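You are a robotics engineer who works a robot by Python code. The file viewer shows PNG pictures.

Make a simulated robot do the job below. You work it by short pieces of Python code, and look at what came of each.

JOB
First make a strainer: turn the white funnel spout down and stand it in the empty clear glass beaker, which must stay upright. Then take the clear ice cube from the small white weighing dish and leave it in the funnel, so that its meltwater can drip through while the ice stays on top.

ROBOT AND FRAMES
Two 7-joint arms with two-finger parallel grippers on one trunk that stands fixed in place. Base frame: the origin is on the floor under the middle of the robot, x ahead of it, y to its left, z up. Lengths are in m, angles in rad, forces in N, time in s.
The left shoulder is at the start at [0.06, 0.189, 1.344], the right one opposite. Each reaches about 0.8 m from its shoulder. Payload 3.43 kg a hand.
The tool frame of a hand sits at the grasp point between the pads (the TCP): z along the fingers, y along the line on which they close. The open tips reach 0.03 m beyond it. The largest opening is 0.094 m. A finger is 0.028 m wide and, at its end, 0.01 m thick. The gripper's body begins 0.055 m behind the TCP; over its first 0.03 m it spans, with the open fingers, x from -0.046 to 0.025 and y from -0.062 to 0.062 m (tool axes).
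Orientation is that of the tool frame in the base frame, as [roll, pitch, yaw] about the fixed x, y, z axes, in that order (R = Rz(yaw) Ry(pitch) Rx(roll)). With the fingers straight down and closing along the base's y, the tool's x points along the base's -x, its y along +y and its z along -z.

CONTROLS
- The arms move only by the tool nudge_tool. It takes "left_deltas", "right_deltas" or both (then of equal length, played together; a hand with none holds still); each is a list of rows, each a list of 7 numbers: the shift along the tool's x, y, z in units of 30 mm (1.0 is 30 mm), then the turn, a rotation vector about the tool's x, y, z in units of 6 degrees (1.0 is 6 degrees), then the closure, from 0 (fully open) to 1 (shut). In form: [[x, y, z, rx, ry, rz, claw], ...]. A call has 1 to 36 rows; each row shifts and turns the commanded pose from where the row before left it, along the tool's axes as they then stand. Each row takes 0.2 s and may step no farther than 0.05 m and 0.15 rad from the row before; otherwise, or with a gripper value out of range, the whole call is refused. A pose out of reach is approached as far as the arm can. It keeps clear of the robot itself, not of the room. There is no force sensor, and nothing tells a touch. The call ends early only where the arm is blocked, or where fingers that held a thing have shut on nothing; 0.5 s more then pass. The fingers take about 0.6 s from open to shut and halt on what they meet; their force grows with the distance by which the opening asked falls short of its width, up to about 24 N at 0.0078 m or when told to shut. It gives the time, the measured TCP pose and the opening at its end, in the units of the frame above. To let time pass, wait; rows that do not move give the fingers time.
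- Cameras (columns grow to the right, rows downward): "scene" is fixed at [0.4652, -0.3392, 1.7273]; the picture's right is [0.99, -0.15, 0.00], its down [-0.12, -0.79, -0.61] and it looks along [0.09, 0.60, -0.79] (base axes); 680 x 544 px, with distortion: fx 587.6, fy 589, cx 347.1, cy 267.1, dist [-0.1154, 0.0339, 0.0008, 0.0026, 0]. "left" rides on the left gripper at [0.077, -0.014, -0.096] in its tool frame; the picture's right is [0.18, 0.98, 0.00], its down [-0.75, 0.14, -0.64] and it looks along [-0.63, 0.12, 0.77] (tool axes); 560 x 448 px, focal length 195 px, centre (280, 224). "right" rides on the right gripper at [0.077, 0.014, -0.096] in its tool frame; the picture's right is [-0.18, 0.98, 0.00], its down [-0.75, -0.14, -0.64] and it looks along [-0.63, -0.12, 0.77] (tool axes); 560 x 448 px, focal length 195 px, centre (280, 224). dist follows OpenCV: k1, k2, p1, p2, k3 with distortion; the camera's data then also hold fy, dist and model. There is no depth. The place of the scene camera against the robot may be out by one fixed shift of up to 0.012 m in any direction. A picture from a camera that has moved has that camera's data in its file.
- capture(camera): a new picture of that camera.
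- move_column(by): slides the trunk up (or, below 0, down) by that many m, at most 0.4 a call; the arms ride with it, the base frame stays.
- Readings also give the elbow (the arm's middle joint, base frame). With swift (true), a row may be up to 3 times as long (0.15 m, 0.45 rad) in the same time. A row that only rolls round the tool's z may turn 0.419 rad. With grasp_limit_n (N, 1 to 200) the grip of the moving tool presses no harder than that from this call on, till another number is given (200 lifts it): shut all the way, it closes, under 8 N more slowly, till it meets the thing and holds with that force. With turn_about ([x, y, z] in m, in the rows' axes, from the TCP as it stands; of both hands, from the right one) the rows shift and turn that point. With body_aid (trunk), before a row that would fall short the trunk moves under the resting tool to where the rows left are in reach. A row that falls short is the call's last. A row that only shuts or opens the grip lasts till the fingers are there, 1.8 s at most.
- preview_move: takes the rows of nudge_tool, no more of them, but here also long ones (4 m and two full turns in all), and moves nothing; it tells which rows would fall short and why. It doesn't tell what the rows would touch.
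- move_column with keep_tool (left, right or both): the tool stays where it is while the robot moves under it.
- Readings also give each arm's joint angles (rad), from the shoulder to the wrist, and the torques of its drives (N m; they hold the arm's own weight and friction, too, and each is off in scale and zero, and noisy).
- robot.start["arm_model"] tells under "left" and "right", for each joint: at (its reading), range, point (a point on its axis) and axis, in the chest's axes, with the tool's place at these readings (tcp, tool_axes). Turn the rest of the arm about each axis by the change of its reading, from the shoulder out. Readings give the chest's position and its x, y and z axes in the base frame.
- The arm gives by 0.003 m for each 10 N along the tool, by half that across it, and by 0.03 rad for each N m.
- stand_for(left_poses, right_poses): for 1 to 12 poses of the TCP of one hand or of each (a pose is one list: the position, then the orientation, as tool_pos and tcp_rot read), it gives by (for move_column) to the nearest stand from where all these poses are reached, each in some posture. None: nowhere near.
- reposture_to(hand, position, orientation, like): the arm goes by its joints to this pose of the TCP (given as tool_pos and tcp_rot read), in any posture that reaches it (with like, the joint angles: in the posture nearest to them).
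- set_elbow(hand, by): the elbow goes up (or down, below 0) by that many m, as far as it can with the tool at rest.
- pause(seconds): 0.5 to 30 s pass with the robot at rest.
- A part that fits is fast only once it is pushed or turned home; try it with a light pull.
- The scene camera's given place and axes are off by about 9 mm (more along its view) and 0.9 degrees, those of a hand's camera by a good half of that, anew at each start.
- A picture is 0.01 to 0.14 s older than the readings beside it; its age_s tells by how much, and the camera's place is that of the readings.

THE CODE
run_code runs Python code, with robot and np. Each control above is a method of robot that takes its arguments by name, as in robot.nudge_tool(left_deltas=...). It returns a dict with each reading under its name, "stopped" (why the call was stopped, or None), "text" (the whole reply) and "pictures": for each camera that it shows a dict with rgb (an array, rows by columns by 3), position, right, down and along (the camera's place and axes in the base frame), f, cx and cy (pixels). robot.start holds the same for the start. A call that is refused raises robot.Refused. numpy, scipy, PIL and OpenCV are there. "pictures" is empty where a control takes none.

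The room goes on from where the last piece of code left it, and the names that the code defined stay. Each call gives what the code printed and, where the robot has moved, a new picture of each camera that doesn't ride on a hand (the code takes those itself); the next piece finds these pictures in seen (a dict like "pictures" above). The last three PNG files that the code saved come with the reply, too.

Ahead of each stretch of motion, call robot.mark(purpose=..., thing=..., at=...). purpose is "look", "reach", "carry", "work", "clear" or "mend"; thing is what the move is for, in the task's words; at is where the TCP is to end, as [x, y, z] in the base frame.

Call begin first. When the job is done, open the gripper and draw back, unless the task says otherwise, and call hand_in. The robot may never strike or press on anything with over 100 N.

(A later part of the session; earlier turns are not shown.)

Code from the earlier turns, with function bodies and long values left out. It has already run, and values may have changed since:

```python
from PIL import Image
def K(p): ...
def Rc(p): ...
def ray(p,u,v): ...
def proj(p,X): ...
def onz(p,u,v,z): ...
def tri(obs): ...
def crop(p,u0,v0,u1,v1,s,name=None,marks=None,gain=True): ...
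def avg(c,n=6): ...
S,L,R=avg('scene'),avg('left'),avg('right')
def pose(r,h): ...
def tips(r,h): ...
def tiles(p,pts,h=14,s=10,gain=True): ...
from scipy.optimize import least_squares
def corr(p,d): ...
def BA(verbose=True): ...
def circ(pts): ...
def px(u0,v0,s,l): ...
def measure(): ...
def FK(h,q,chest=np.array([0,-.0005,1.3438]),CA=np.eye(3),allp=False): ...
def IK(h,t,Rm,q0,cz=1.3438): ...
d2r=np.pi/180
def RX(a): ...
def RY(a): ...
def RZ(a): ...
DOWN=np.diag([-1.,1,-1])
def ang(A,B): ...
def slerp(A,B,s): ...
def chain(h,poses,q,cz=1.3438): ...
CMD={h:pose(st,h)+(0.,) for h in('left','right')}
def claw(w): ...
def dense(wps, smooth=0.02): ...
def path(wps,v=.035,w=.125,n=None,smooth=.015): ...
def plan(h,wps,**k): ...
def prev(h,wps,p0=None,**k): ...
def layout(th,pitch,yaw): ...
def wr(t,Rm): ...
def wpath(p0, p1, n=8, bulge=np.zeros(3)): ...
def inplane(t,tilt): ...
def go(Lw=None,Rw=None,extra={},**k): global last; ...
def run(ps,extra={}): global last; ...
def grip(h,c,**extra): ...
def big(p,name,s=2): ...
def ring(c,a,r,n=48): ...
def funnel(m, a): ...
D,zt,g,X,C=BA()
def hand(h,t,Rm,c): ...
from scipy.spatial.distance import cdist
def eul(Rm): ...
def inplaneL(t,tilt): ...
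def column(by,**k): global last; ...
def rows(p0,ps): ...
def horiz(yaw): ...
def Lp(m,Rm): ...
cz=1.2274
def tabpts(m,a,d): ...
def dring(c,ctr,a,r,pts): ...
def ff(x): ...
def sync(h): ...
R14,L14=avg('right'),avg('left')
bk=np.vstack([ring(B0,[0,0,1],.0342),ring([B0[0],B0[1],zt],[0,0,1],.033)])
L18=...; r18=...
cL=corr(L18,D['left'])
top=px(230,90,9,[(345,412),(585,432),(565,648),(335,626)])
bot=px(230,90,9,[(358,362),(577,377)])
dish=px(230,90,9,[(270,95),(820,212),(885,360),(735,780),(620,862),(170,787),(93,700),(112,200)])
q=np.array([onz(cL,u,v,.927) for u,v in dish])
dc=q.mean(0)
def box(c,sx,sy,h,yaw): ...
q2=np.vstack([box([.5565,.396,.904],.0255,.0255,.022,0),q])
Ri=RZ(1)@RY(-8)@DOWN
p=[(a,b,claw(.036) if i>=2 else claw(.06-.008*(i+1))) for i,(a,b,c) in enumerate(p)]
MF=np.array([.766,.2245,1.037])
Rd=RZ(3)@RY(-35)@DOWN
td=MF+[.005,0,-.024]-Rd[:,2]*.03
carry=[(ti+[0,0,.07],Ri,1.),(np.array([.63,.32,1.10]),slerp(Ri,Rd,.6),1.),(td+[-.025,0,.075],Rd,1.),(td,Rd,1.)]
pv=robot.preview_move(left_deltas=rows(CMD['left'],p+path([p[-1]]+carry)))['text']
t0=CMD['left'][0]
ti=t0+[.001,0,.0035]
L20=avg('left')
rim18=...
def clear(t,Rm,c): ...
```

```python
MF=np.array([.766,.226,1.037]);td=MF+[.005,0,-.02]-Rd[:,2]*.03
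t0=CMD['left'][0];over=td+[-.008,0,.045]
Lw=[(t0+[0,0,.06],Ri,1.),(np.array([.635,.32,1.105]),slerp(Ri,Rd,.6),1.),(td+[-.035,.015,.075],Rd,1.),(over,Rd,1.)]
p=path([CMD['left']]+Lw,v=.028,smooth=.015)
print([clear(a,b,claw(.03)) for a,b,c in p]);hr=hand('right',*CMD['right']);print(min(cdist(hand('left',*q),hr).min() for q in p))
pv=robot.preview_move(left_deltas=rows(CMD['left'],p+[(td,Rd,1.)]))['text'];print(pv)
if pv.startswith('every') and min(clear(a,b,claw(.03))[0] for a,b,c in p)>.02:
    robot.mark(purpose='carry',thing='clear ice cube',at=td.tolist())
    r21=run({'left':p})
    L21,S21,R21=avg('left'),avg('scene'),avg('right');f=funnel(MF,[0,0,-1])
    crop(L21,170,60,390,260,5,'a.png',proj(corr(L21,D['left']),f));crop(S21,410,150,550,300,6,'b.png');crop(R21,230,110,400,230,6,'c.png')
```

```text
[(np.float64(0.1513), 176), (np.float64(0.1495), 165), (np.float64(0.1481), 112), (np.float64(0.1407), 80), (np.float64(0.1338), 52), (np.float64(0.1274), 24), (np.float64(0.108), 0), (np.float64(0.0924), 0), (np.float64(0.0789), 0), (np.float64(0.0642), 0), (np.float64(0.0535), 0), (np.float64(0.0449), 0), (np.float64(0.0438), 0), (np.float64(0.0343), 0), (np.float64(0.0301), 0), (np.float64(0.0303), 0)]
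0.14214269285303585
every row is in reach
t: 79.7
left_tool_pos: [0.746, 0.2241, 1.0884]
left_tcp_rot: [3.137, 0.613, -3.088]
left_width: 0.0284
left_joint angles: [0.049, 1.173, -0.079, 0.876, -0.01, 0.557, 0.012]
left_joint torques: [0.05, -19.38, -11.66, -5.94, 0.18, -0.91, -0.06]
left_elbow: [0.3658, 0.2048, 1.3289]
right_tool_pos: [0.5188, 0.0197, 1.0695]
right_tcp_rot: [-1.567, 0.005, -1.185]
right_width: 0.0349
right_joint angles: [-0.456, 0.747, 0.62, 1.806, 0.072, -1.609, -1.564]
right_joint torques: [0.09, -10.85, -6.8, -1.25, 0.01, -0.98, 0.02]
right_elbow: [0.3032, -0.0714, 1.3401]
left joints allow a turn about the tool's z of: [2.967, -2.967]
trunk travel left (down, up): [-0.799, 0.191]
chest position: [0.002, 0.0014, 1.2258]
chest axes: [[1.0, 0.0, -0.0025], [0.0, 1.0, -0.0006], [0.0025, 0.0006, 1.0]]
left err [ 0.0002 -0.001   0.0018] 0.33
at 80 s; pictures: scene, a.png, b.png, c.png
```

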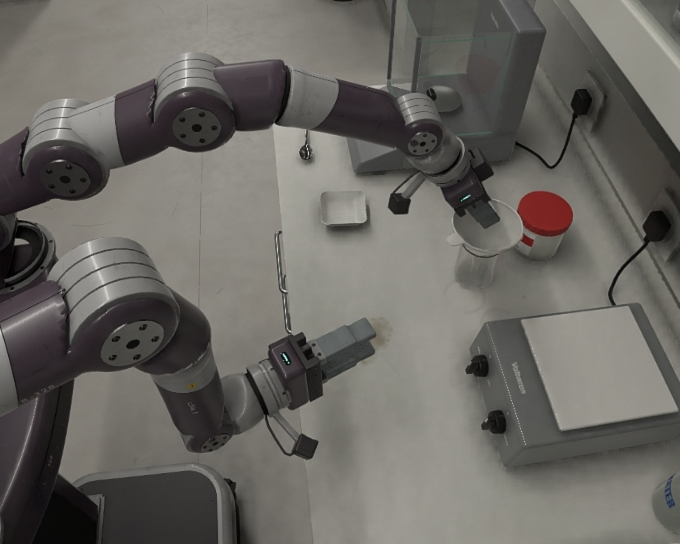

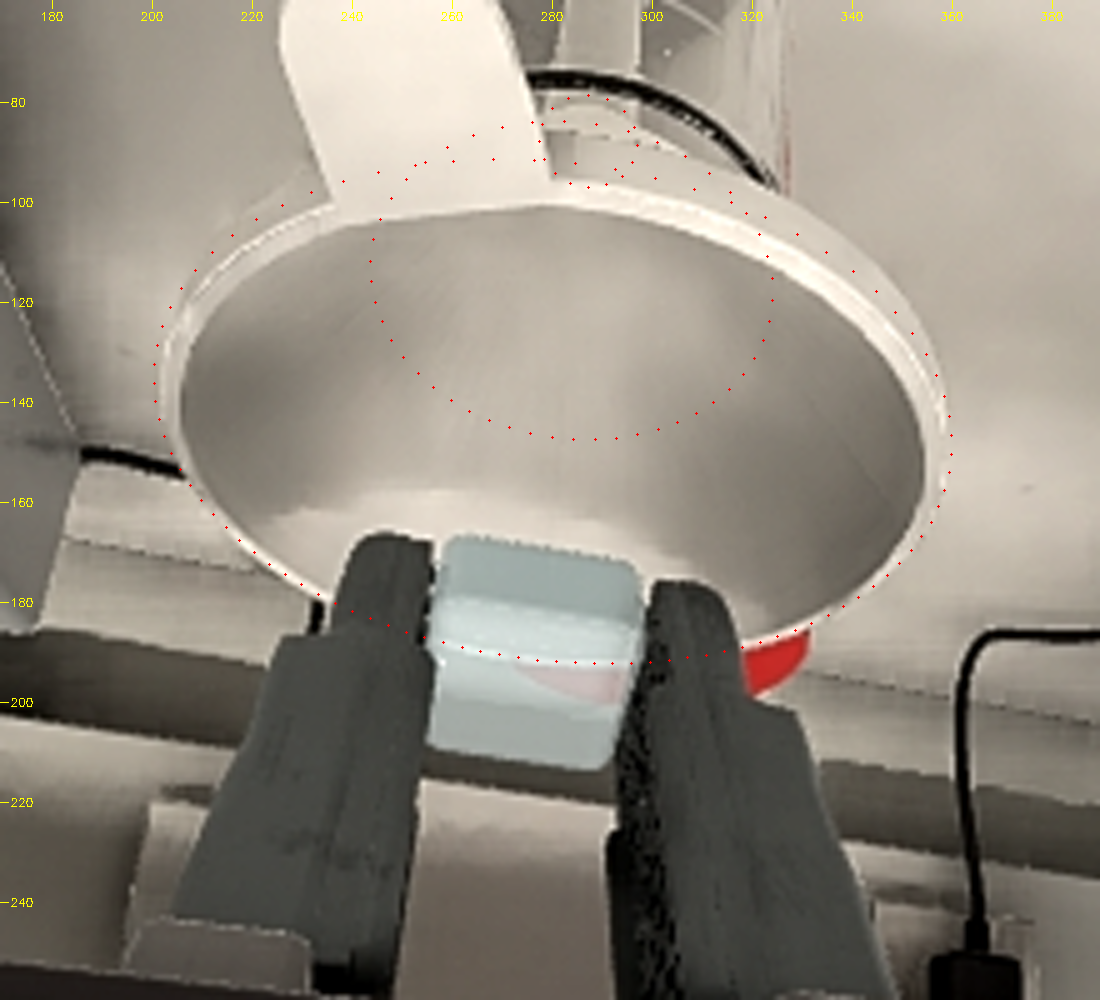

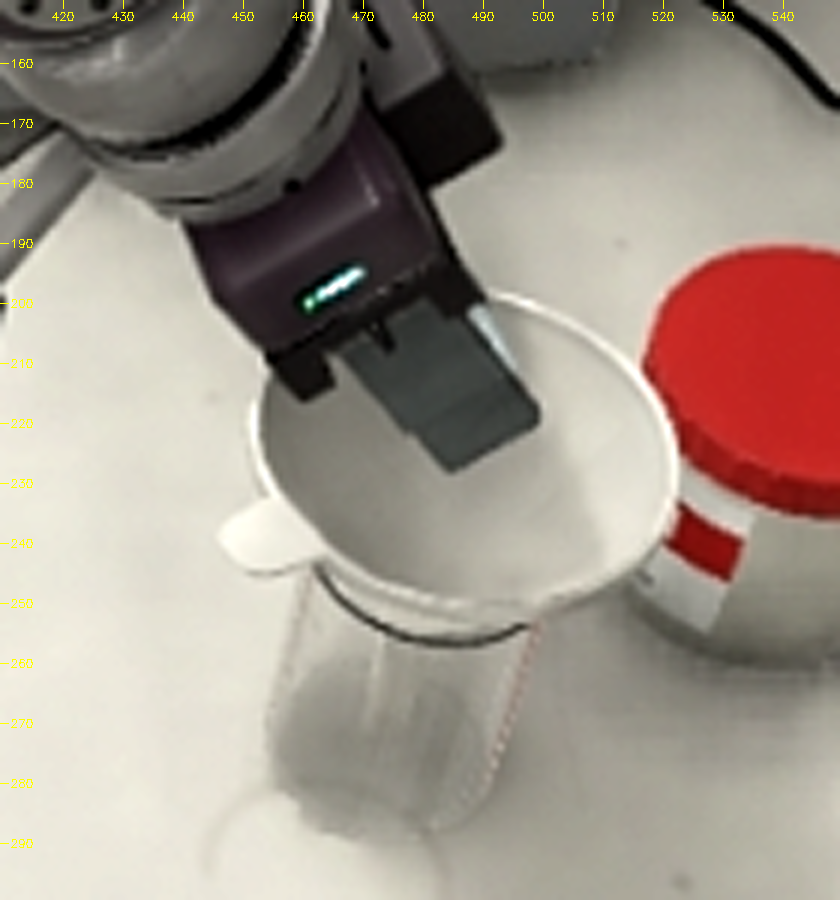

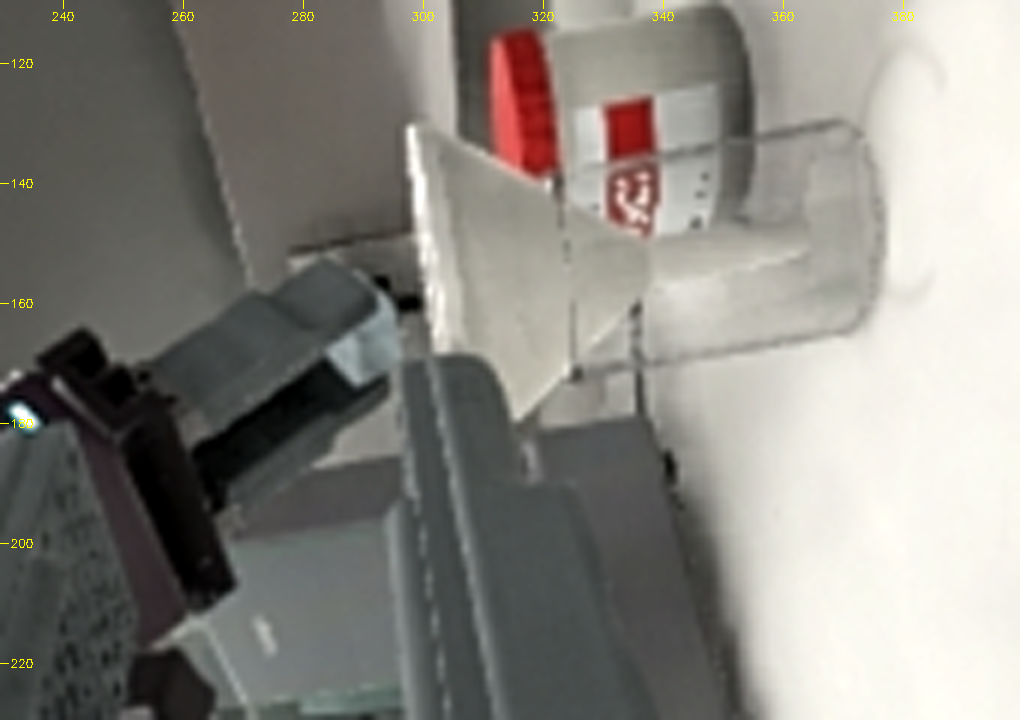

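```python
cL=corr(L21,D['left']);rimL=px(170,60,5,[(162,380),(190,290),(270,225),(600,183),(750,220),(880,305),(946,450),(890,575),(790,637),(200,490),(300,587)])
s=least_squares(lambda x:np.r_[dring(cL,x[:3],[x[3],x[4],1],.0578,rimL),x[3:]/.05],np.r_[MF+[.003,0,.001],.01,.001],x_scale=.01,diff_step=1e-4);print(s.x,s.fun.round(1))
if np.linalg.norm(s.x[:3]-MF)<.007:
    MF=s.x[:3];td=MF+[.005,0,-.021]-Rd[:,2]*.03;print(clear(td,Rd,claw(.035)))
    robot.mark(purpose='carry',thing='clear ice cube',at=td.tolist())
    r22=go([(td,Rd,1.)],v=.011)
    if not r22['stopped']:
        robot.mark(purpose='clear',thing='clear ice cube',at=td.tolist())
        r23=grip('left',claw(.035))
    L23,S23,R23=avg('left'),avg('scene'),avg('right')
    crop(L23,170,80,390,280,4,'a.png');crop(S23,410,150,550,300,6,'b.png');crop(R23,230,110,400,230,6,'c.png')
```

```text
[ 0.76839787  0.2265681   1.03612314 -0.00295674 -0.00622617] [ 0.3  0.5  0.2  0.9  0.5  0.6  0.3  0.2  0.2  0.5  0.5 -0.1 -0.1]
(np.float64(0.0053), 0)
t: 81.6
left_tool_pos: [0.7572, 0.2265, 1.0395]
left_tcp_rot: [3.137, 0.613, -3.088]
left_width: 0.0284
left_joint angles: [0.051, 1.323, -0.086, 0.74, -0.009, 0.55, 0.01]
left_joint torques: [0.02, -19.99, -11.93, -5.99, 0.11, -0.89, -0.02]
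left_elbow: [0.373, 0.2027, 1.2867]
right_tool_pos: [0.5189, 0.0197, 1.0695]
right_tcp_rot: [-1.567, 0.005, -1.185]
right_width: 0.0349
right_joint angles: [-0.456, 0.747, 0.62, 1.806, 0.072, -1.609, -1.564]
right_joint torques: [-0.02, -11.05, -6.65, -1.15, 0.03, -1.0, 0.02]
right_elbow: [0.3032, -0.0714, 1.3401]
left joints allow a turn about the tool's z of: [2.967, -2.967]
trunk travel left (down, up): [-0.799, 0.191]
chest position: [0.0021, 0.0014, 1.2258]
chest axes: [[1.0, 0.0, -0.0026], [0.0, 1.0, -0.0007], [0.0026, 0.0007, 1.0]]
left err [ 0.001   0.0008 -0.0002] 0.33
t: 82.7
left_tool_pos: [0.7565, 0.2262, 1.0396]
left_tcp_rot: [3.139, 0.613, -3.086]
left_width: 0.0347
left_joint angles: [0.051, 1.318, -0.084, 0.747, -0.009, 0.546, 0.009]
left_joint torques: [0.02, -19.82, -11.78, -6.06, 0.13, -0.88, -0.02]
left_elbow: [0.3745, 0.2032, 1.2862]
right_tool_pos: [0.5189, 0.0197, 1.0695]
right_tcp_rot: [-1.567, 0.005, -1.185]
right_width: 0.0349
right_joint angles: [-0.456, 0.747, 0.62, 1.806, 0.072, -1.609, -1.564]
right_joint torques: [-0.04, -10.98, -6.76, -1.22, 0.02, -1.0, 0.0]
right_elbow: [0.3032, -0.0714, 1.3401]
left joints allow a turn about the tool's z of: [2.967, -2.967]
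trunk travel left (down, up): [-0.799, 0.191]
chest position: [0.0021, 0.0014, 1.2258]
chest axes: [[1.0, 0.0, -0.0026], [0.0, 1.0, -0.0006], [0.0026, 0.0006, 1.0]]
left err [ 0.0003  0.0005 -0.0001] 0.32
at 83 s; pictures: scene, a.png, b.png, c.png
```

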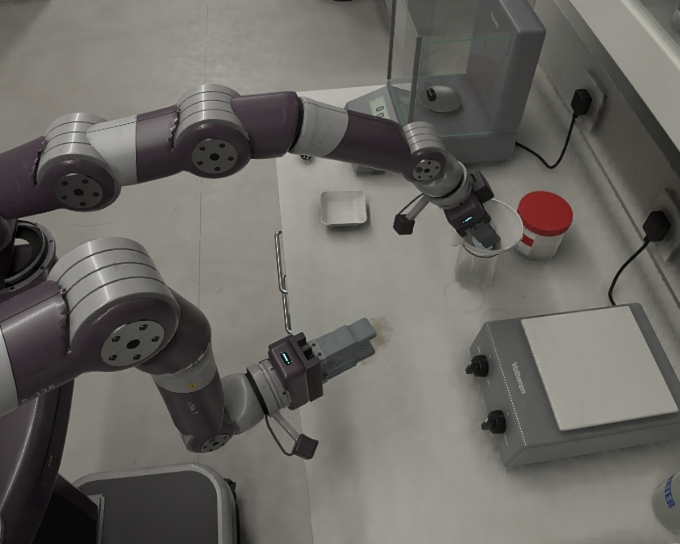

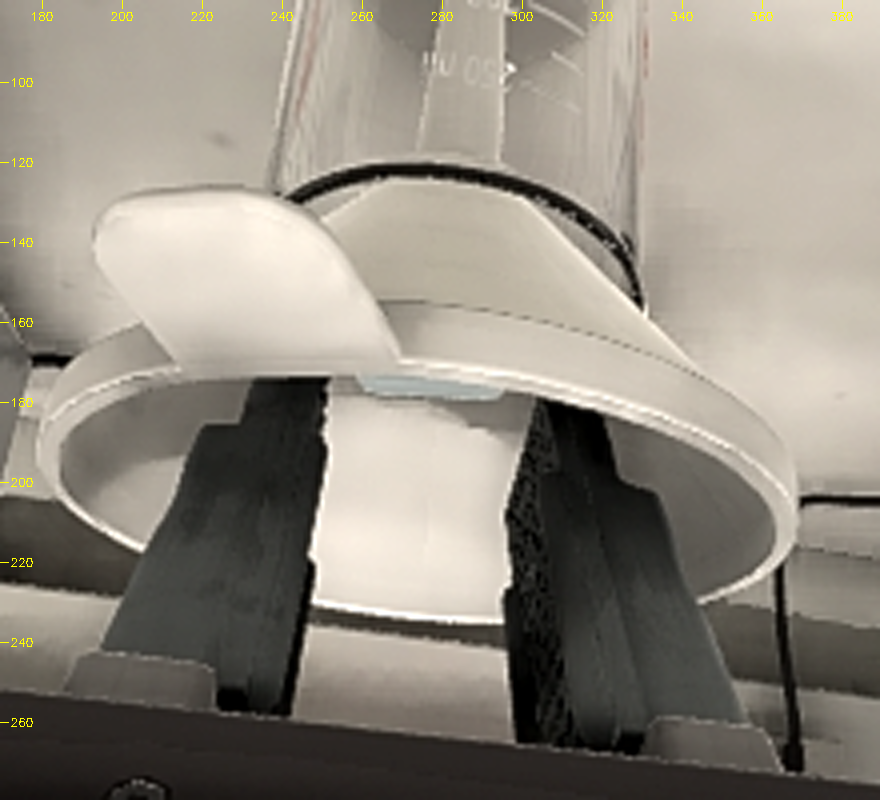

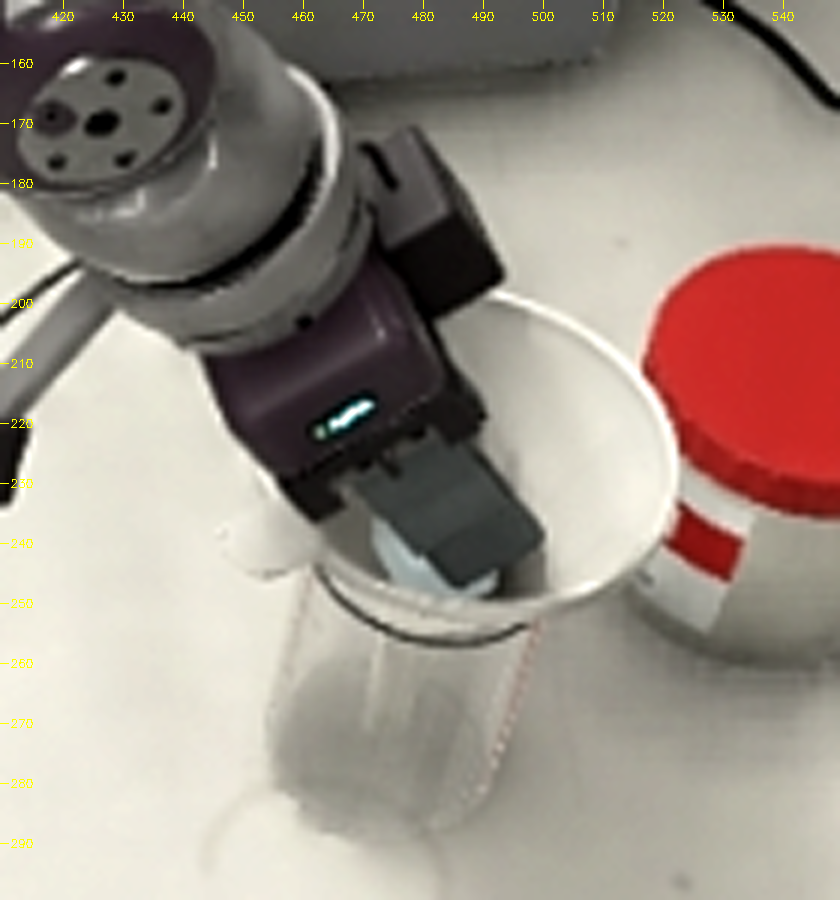

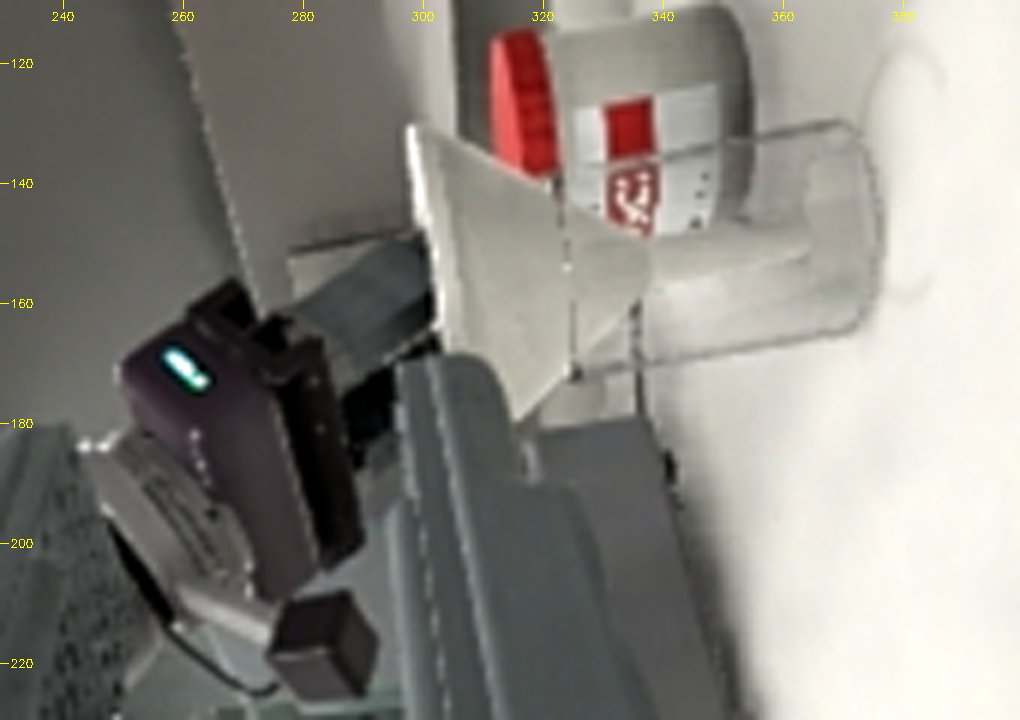

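```python
t0=CMD['left'][0];end=np.array([.60,.26,1.20])
p=path([CMD['left'],(t0+[-.02,0,.075],Rd,claw(.035)),(end,Rd,claw(.035))],v=.03)
p=[(a,b,c if a[2]<1.115 else 0.) for a,b,c in p]
print([clear(*q) for q in p])
pv=robot.preview_move(left_deltas=rows(CMD['left'],p))['text'];print(pv)
if pv.startswith('every'):
    robot.mark(purpose='clear',thing='clear ice cube',at=end.tolist())
    r24=run({'left':p})
    L24,S24=avg('left'),avg('scene')
    crop(L24,170,40,330,200,5,'a.png');crop(S24,410,170,550,310,6,'b.png',proj(C['S'],bk))
    Image.fromarray(np.hstack([S['rgb'][:,260:],S24['rgb'][:,260:],np.clip(np.abs(S24['rgb'].astype(int)-S['rgb'])*4,0,255).astype(np.uint8)[:,260:]])).save('c.png')
```

```text
[(np.float64(0.0102), 0), (np.float64(0.0206), 0), (np.float64(0.0329), 0), (np.float64(0.0497), 0), (np.float64(0.066), 0), (np.float64(0.0837), 0), (np.float64(0.1038), 0), (np.float64(0.1258), 0), (np.float64(0.1468), 0), (np.float64(0.1611), 0), (np.float64(0.1682), 0)]
every row is in reach
t: 85.4
left_tool_pos: [0.5975, 0.2587, 1.1986]
left_tcp_rot: [3.139, 0.618, -3.087]
left_width: 0.0936
left_joint angles: [0.147, 0.431, 0.103, 1.628, 0.145, 0.367, -0.211]
left_joint torques: [0.11, -11.89, -9.82, -6.0, 0.15, -0.71, -0.01]
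left_elbow: [0.2311, 0.2135, 1.4869]
right_tool_pos: [0.519, 0.0197, 1.0694]
right_tcp_rot: [-1.567, 0.005, -1.185]
right_width: 0.0349
right_joint angles: [-0.456, 0.749, 0.618, 1.805, 0.07, -1.607, -1.564]
right_joint torques: [-0.05, -11.34, -6.73, -0.98, 0.03, -1.0, 0.01]
right_elbow: [0.3032, -0.0714, 1.3401]
left joints allow a turn about the tool's z of: [2.793, -3.142]
trunk travel left (down, up): [-0.799, 0.191]
chest position: [0.0028, 0.0009, 1.2263]
chest axes: [[1.0, 0.0, -0.002], [0.0, 1.0, -0.0007], [0.002, 0.0007, 1.0]]
left err [-0.0025 -0.0013 -0.0014] 0.48
at 85 s; pictures: scene, a.png, b.png, c.png
```

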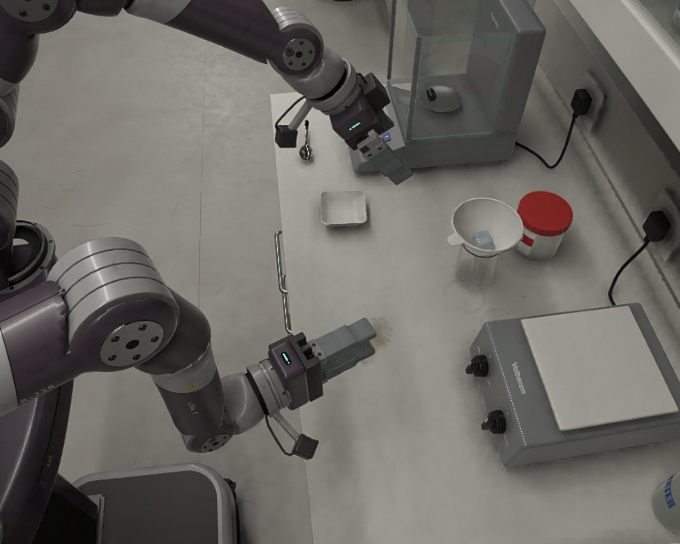

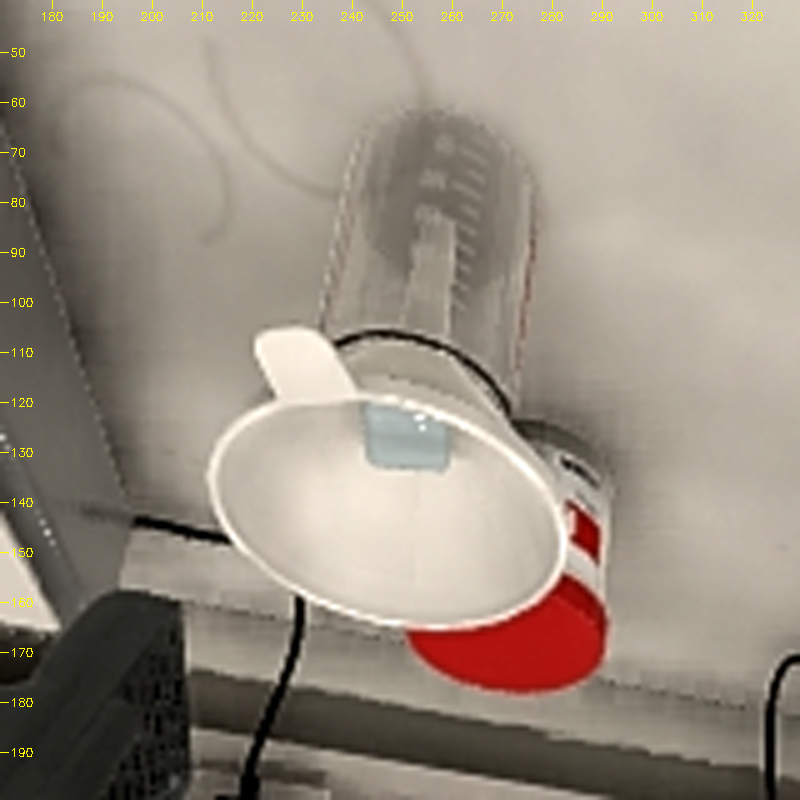

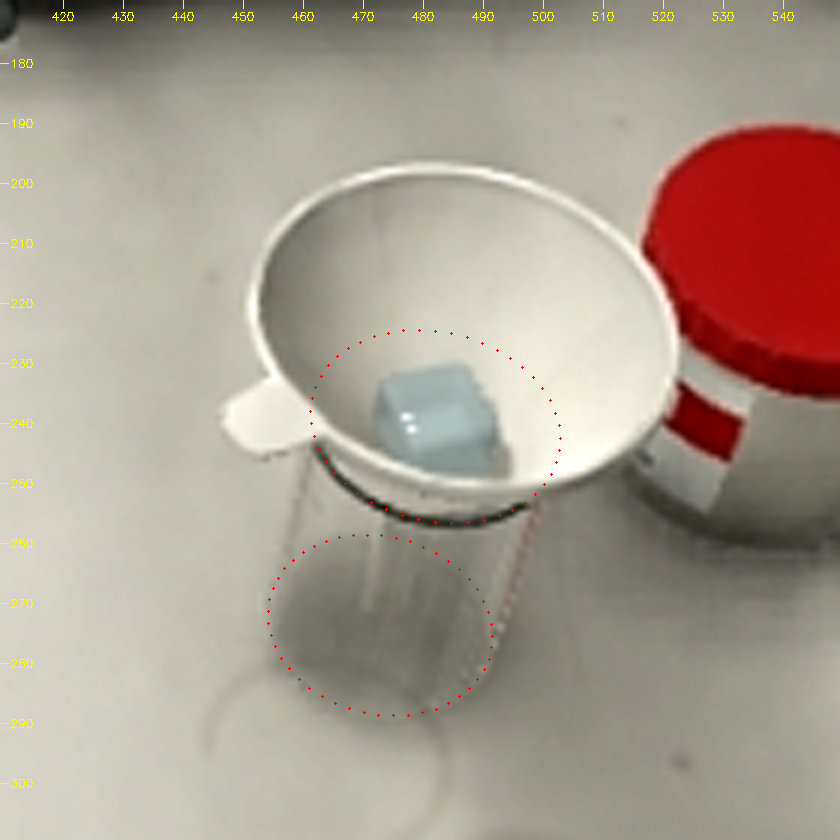

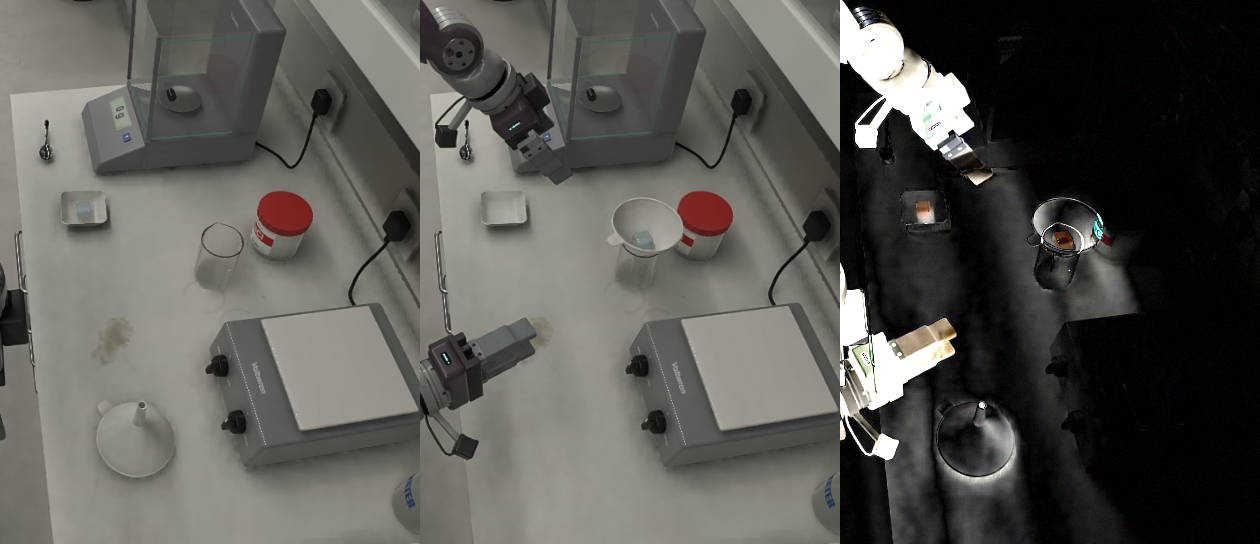

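Request:
hand_in()

```text
Handed in.
```

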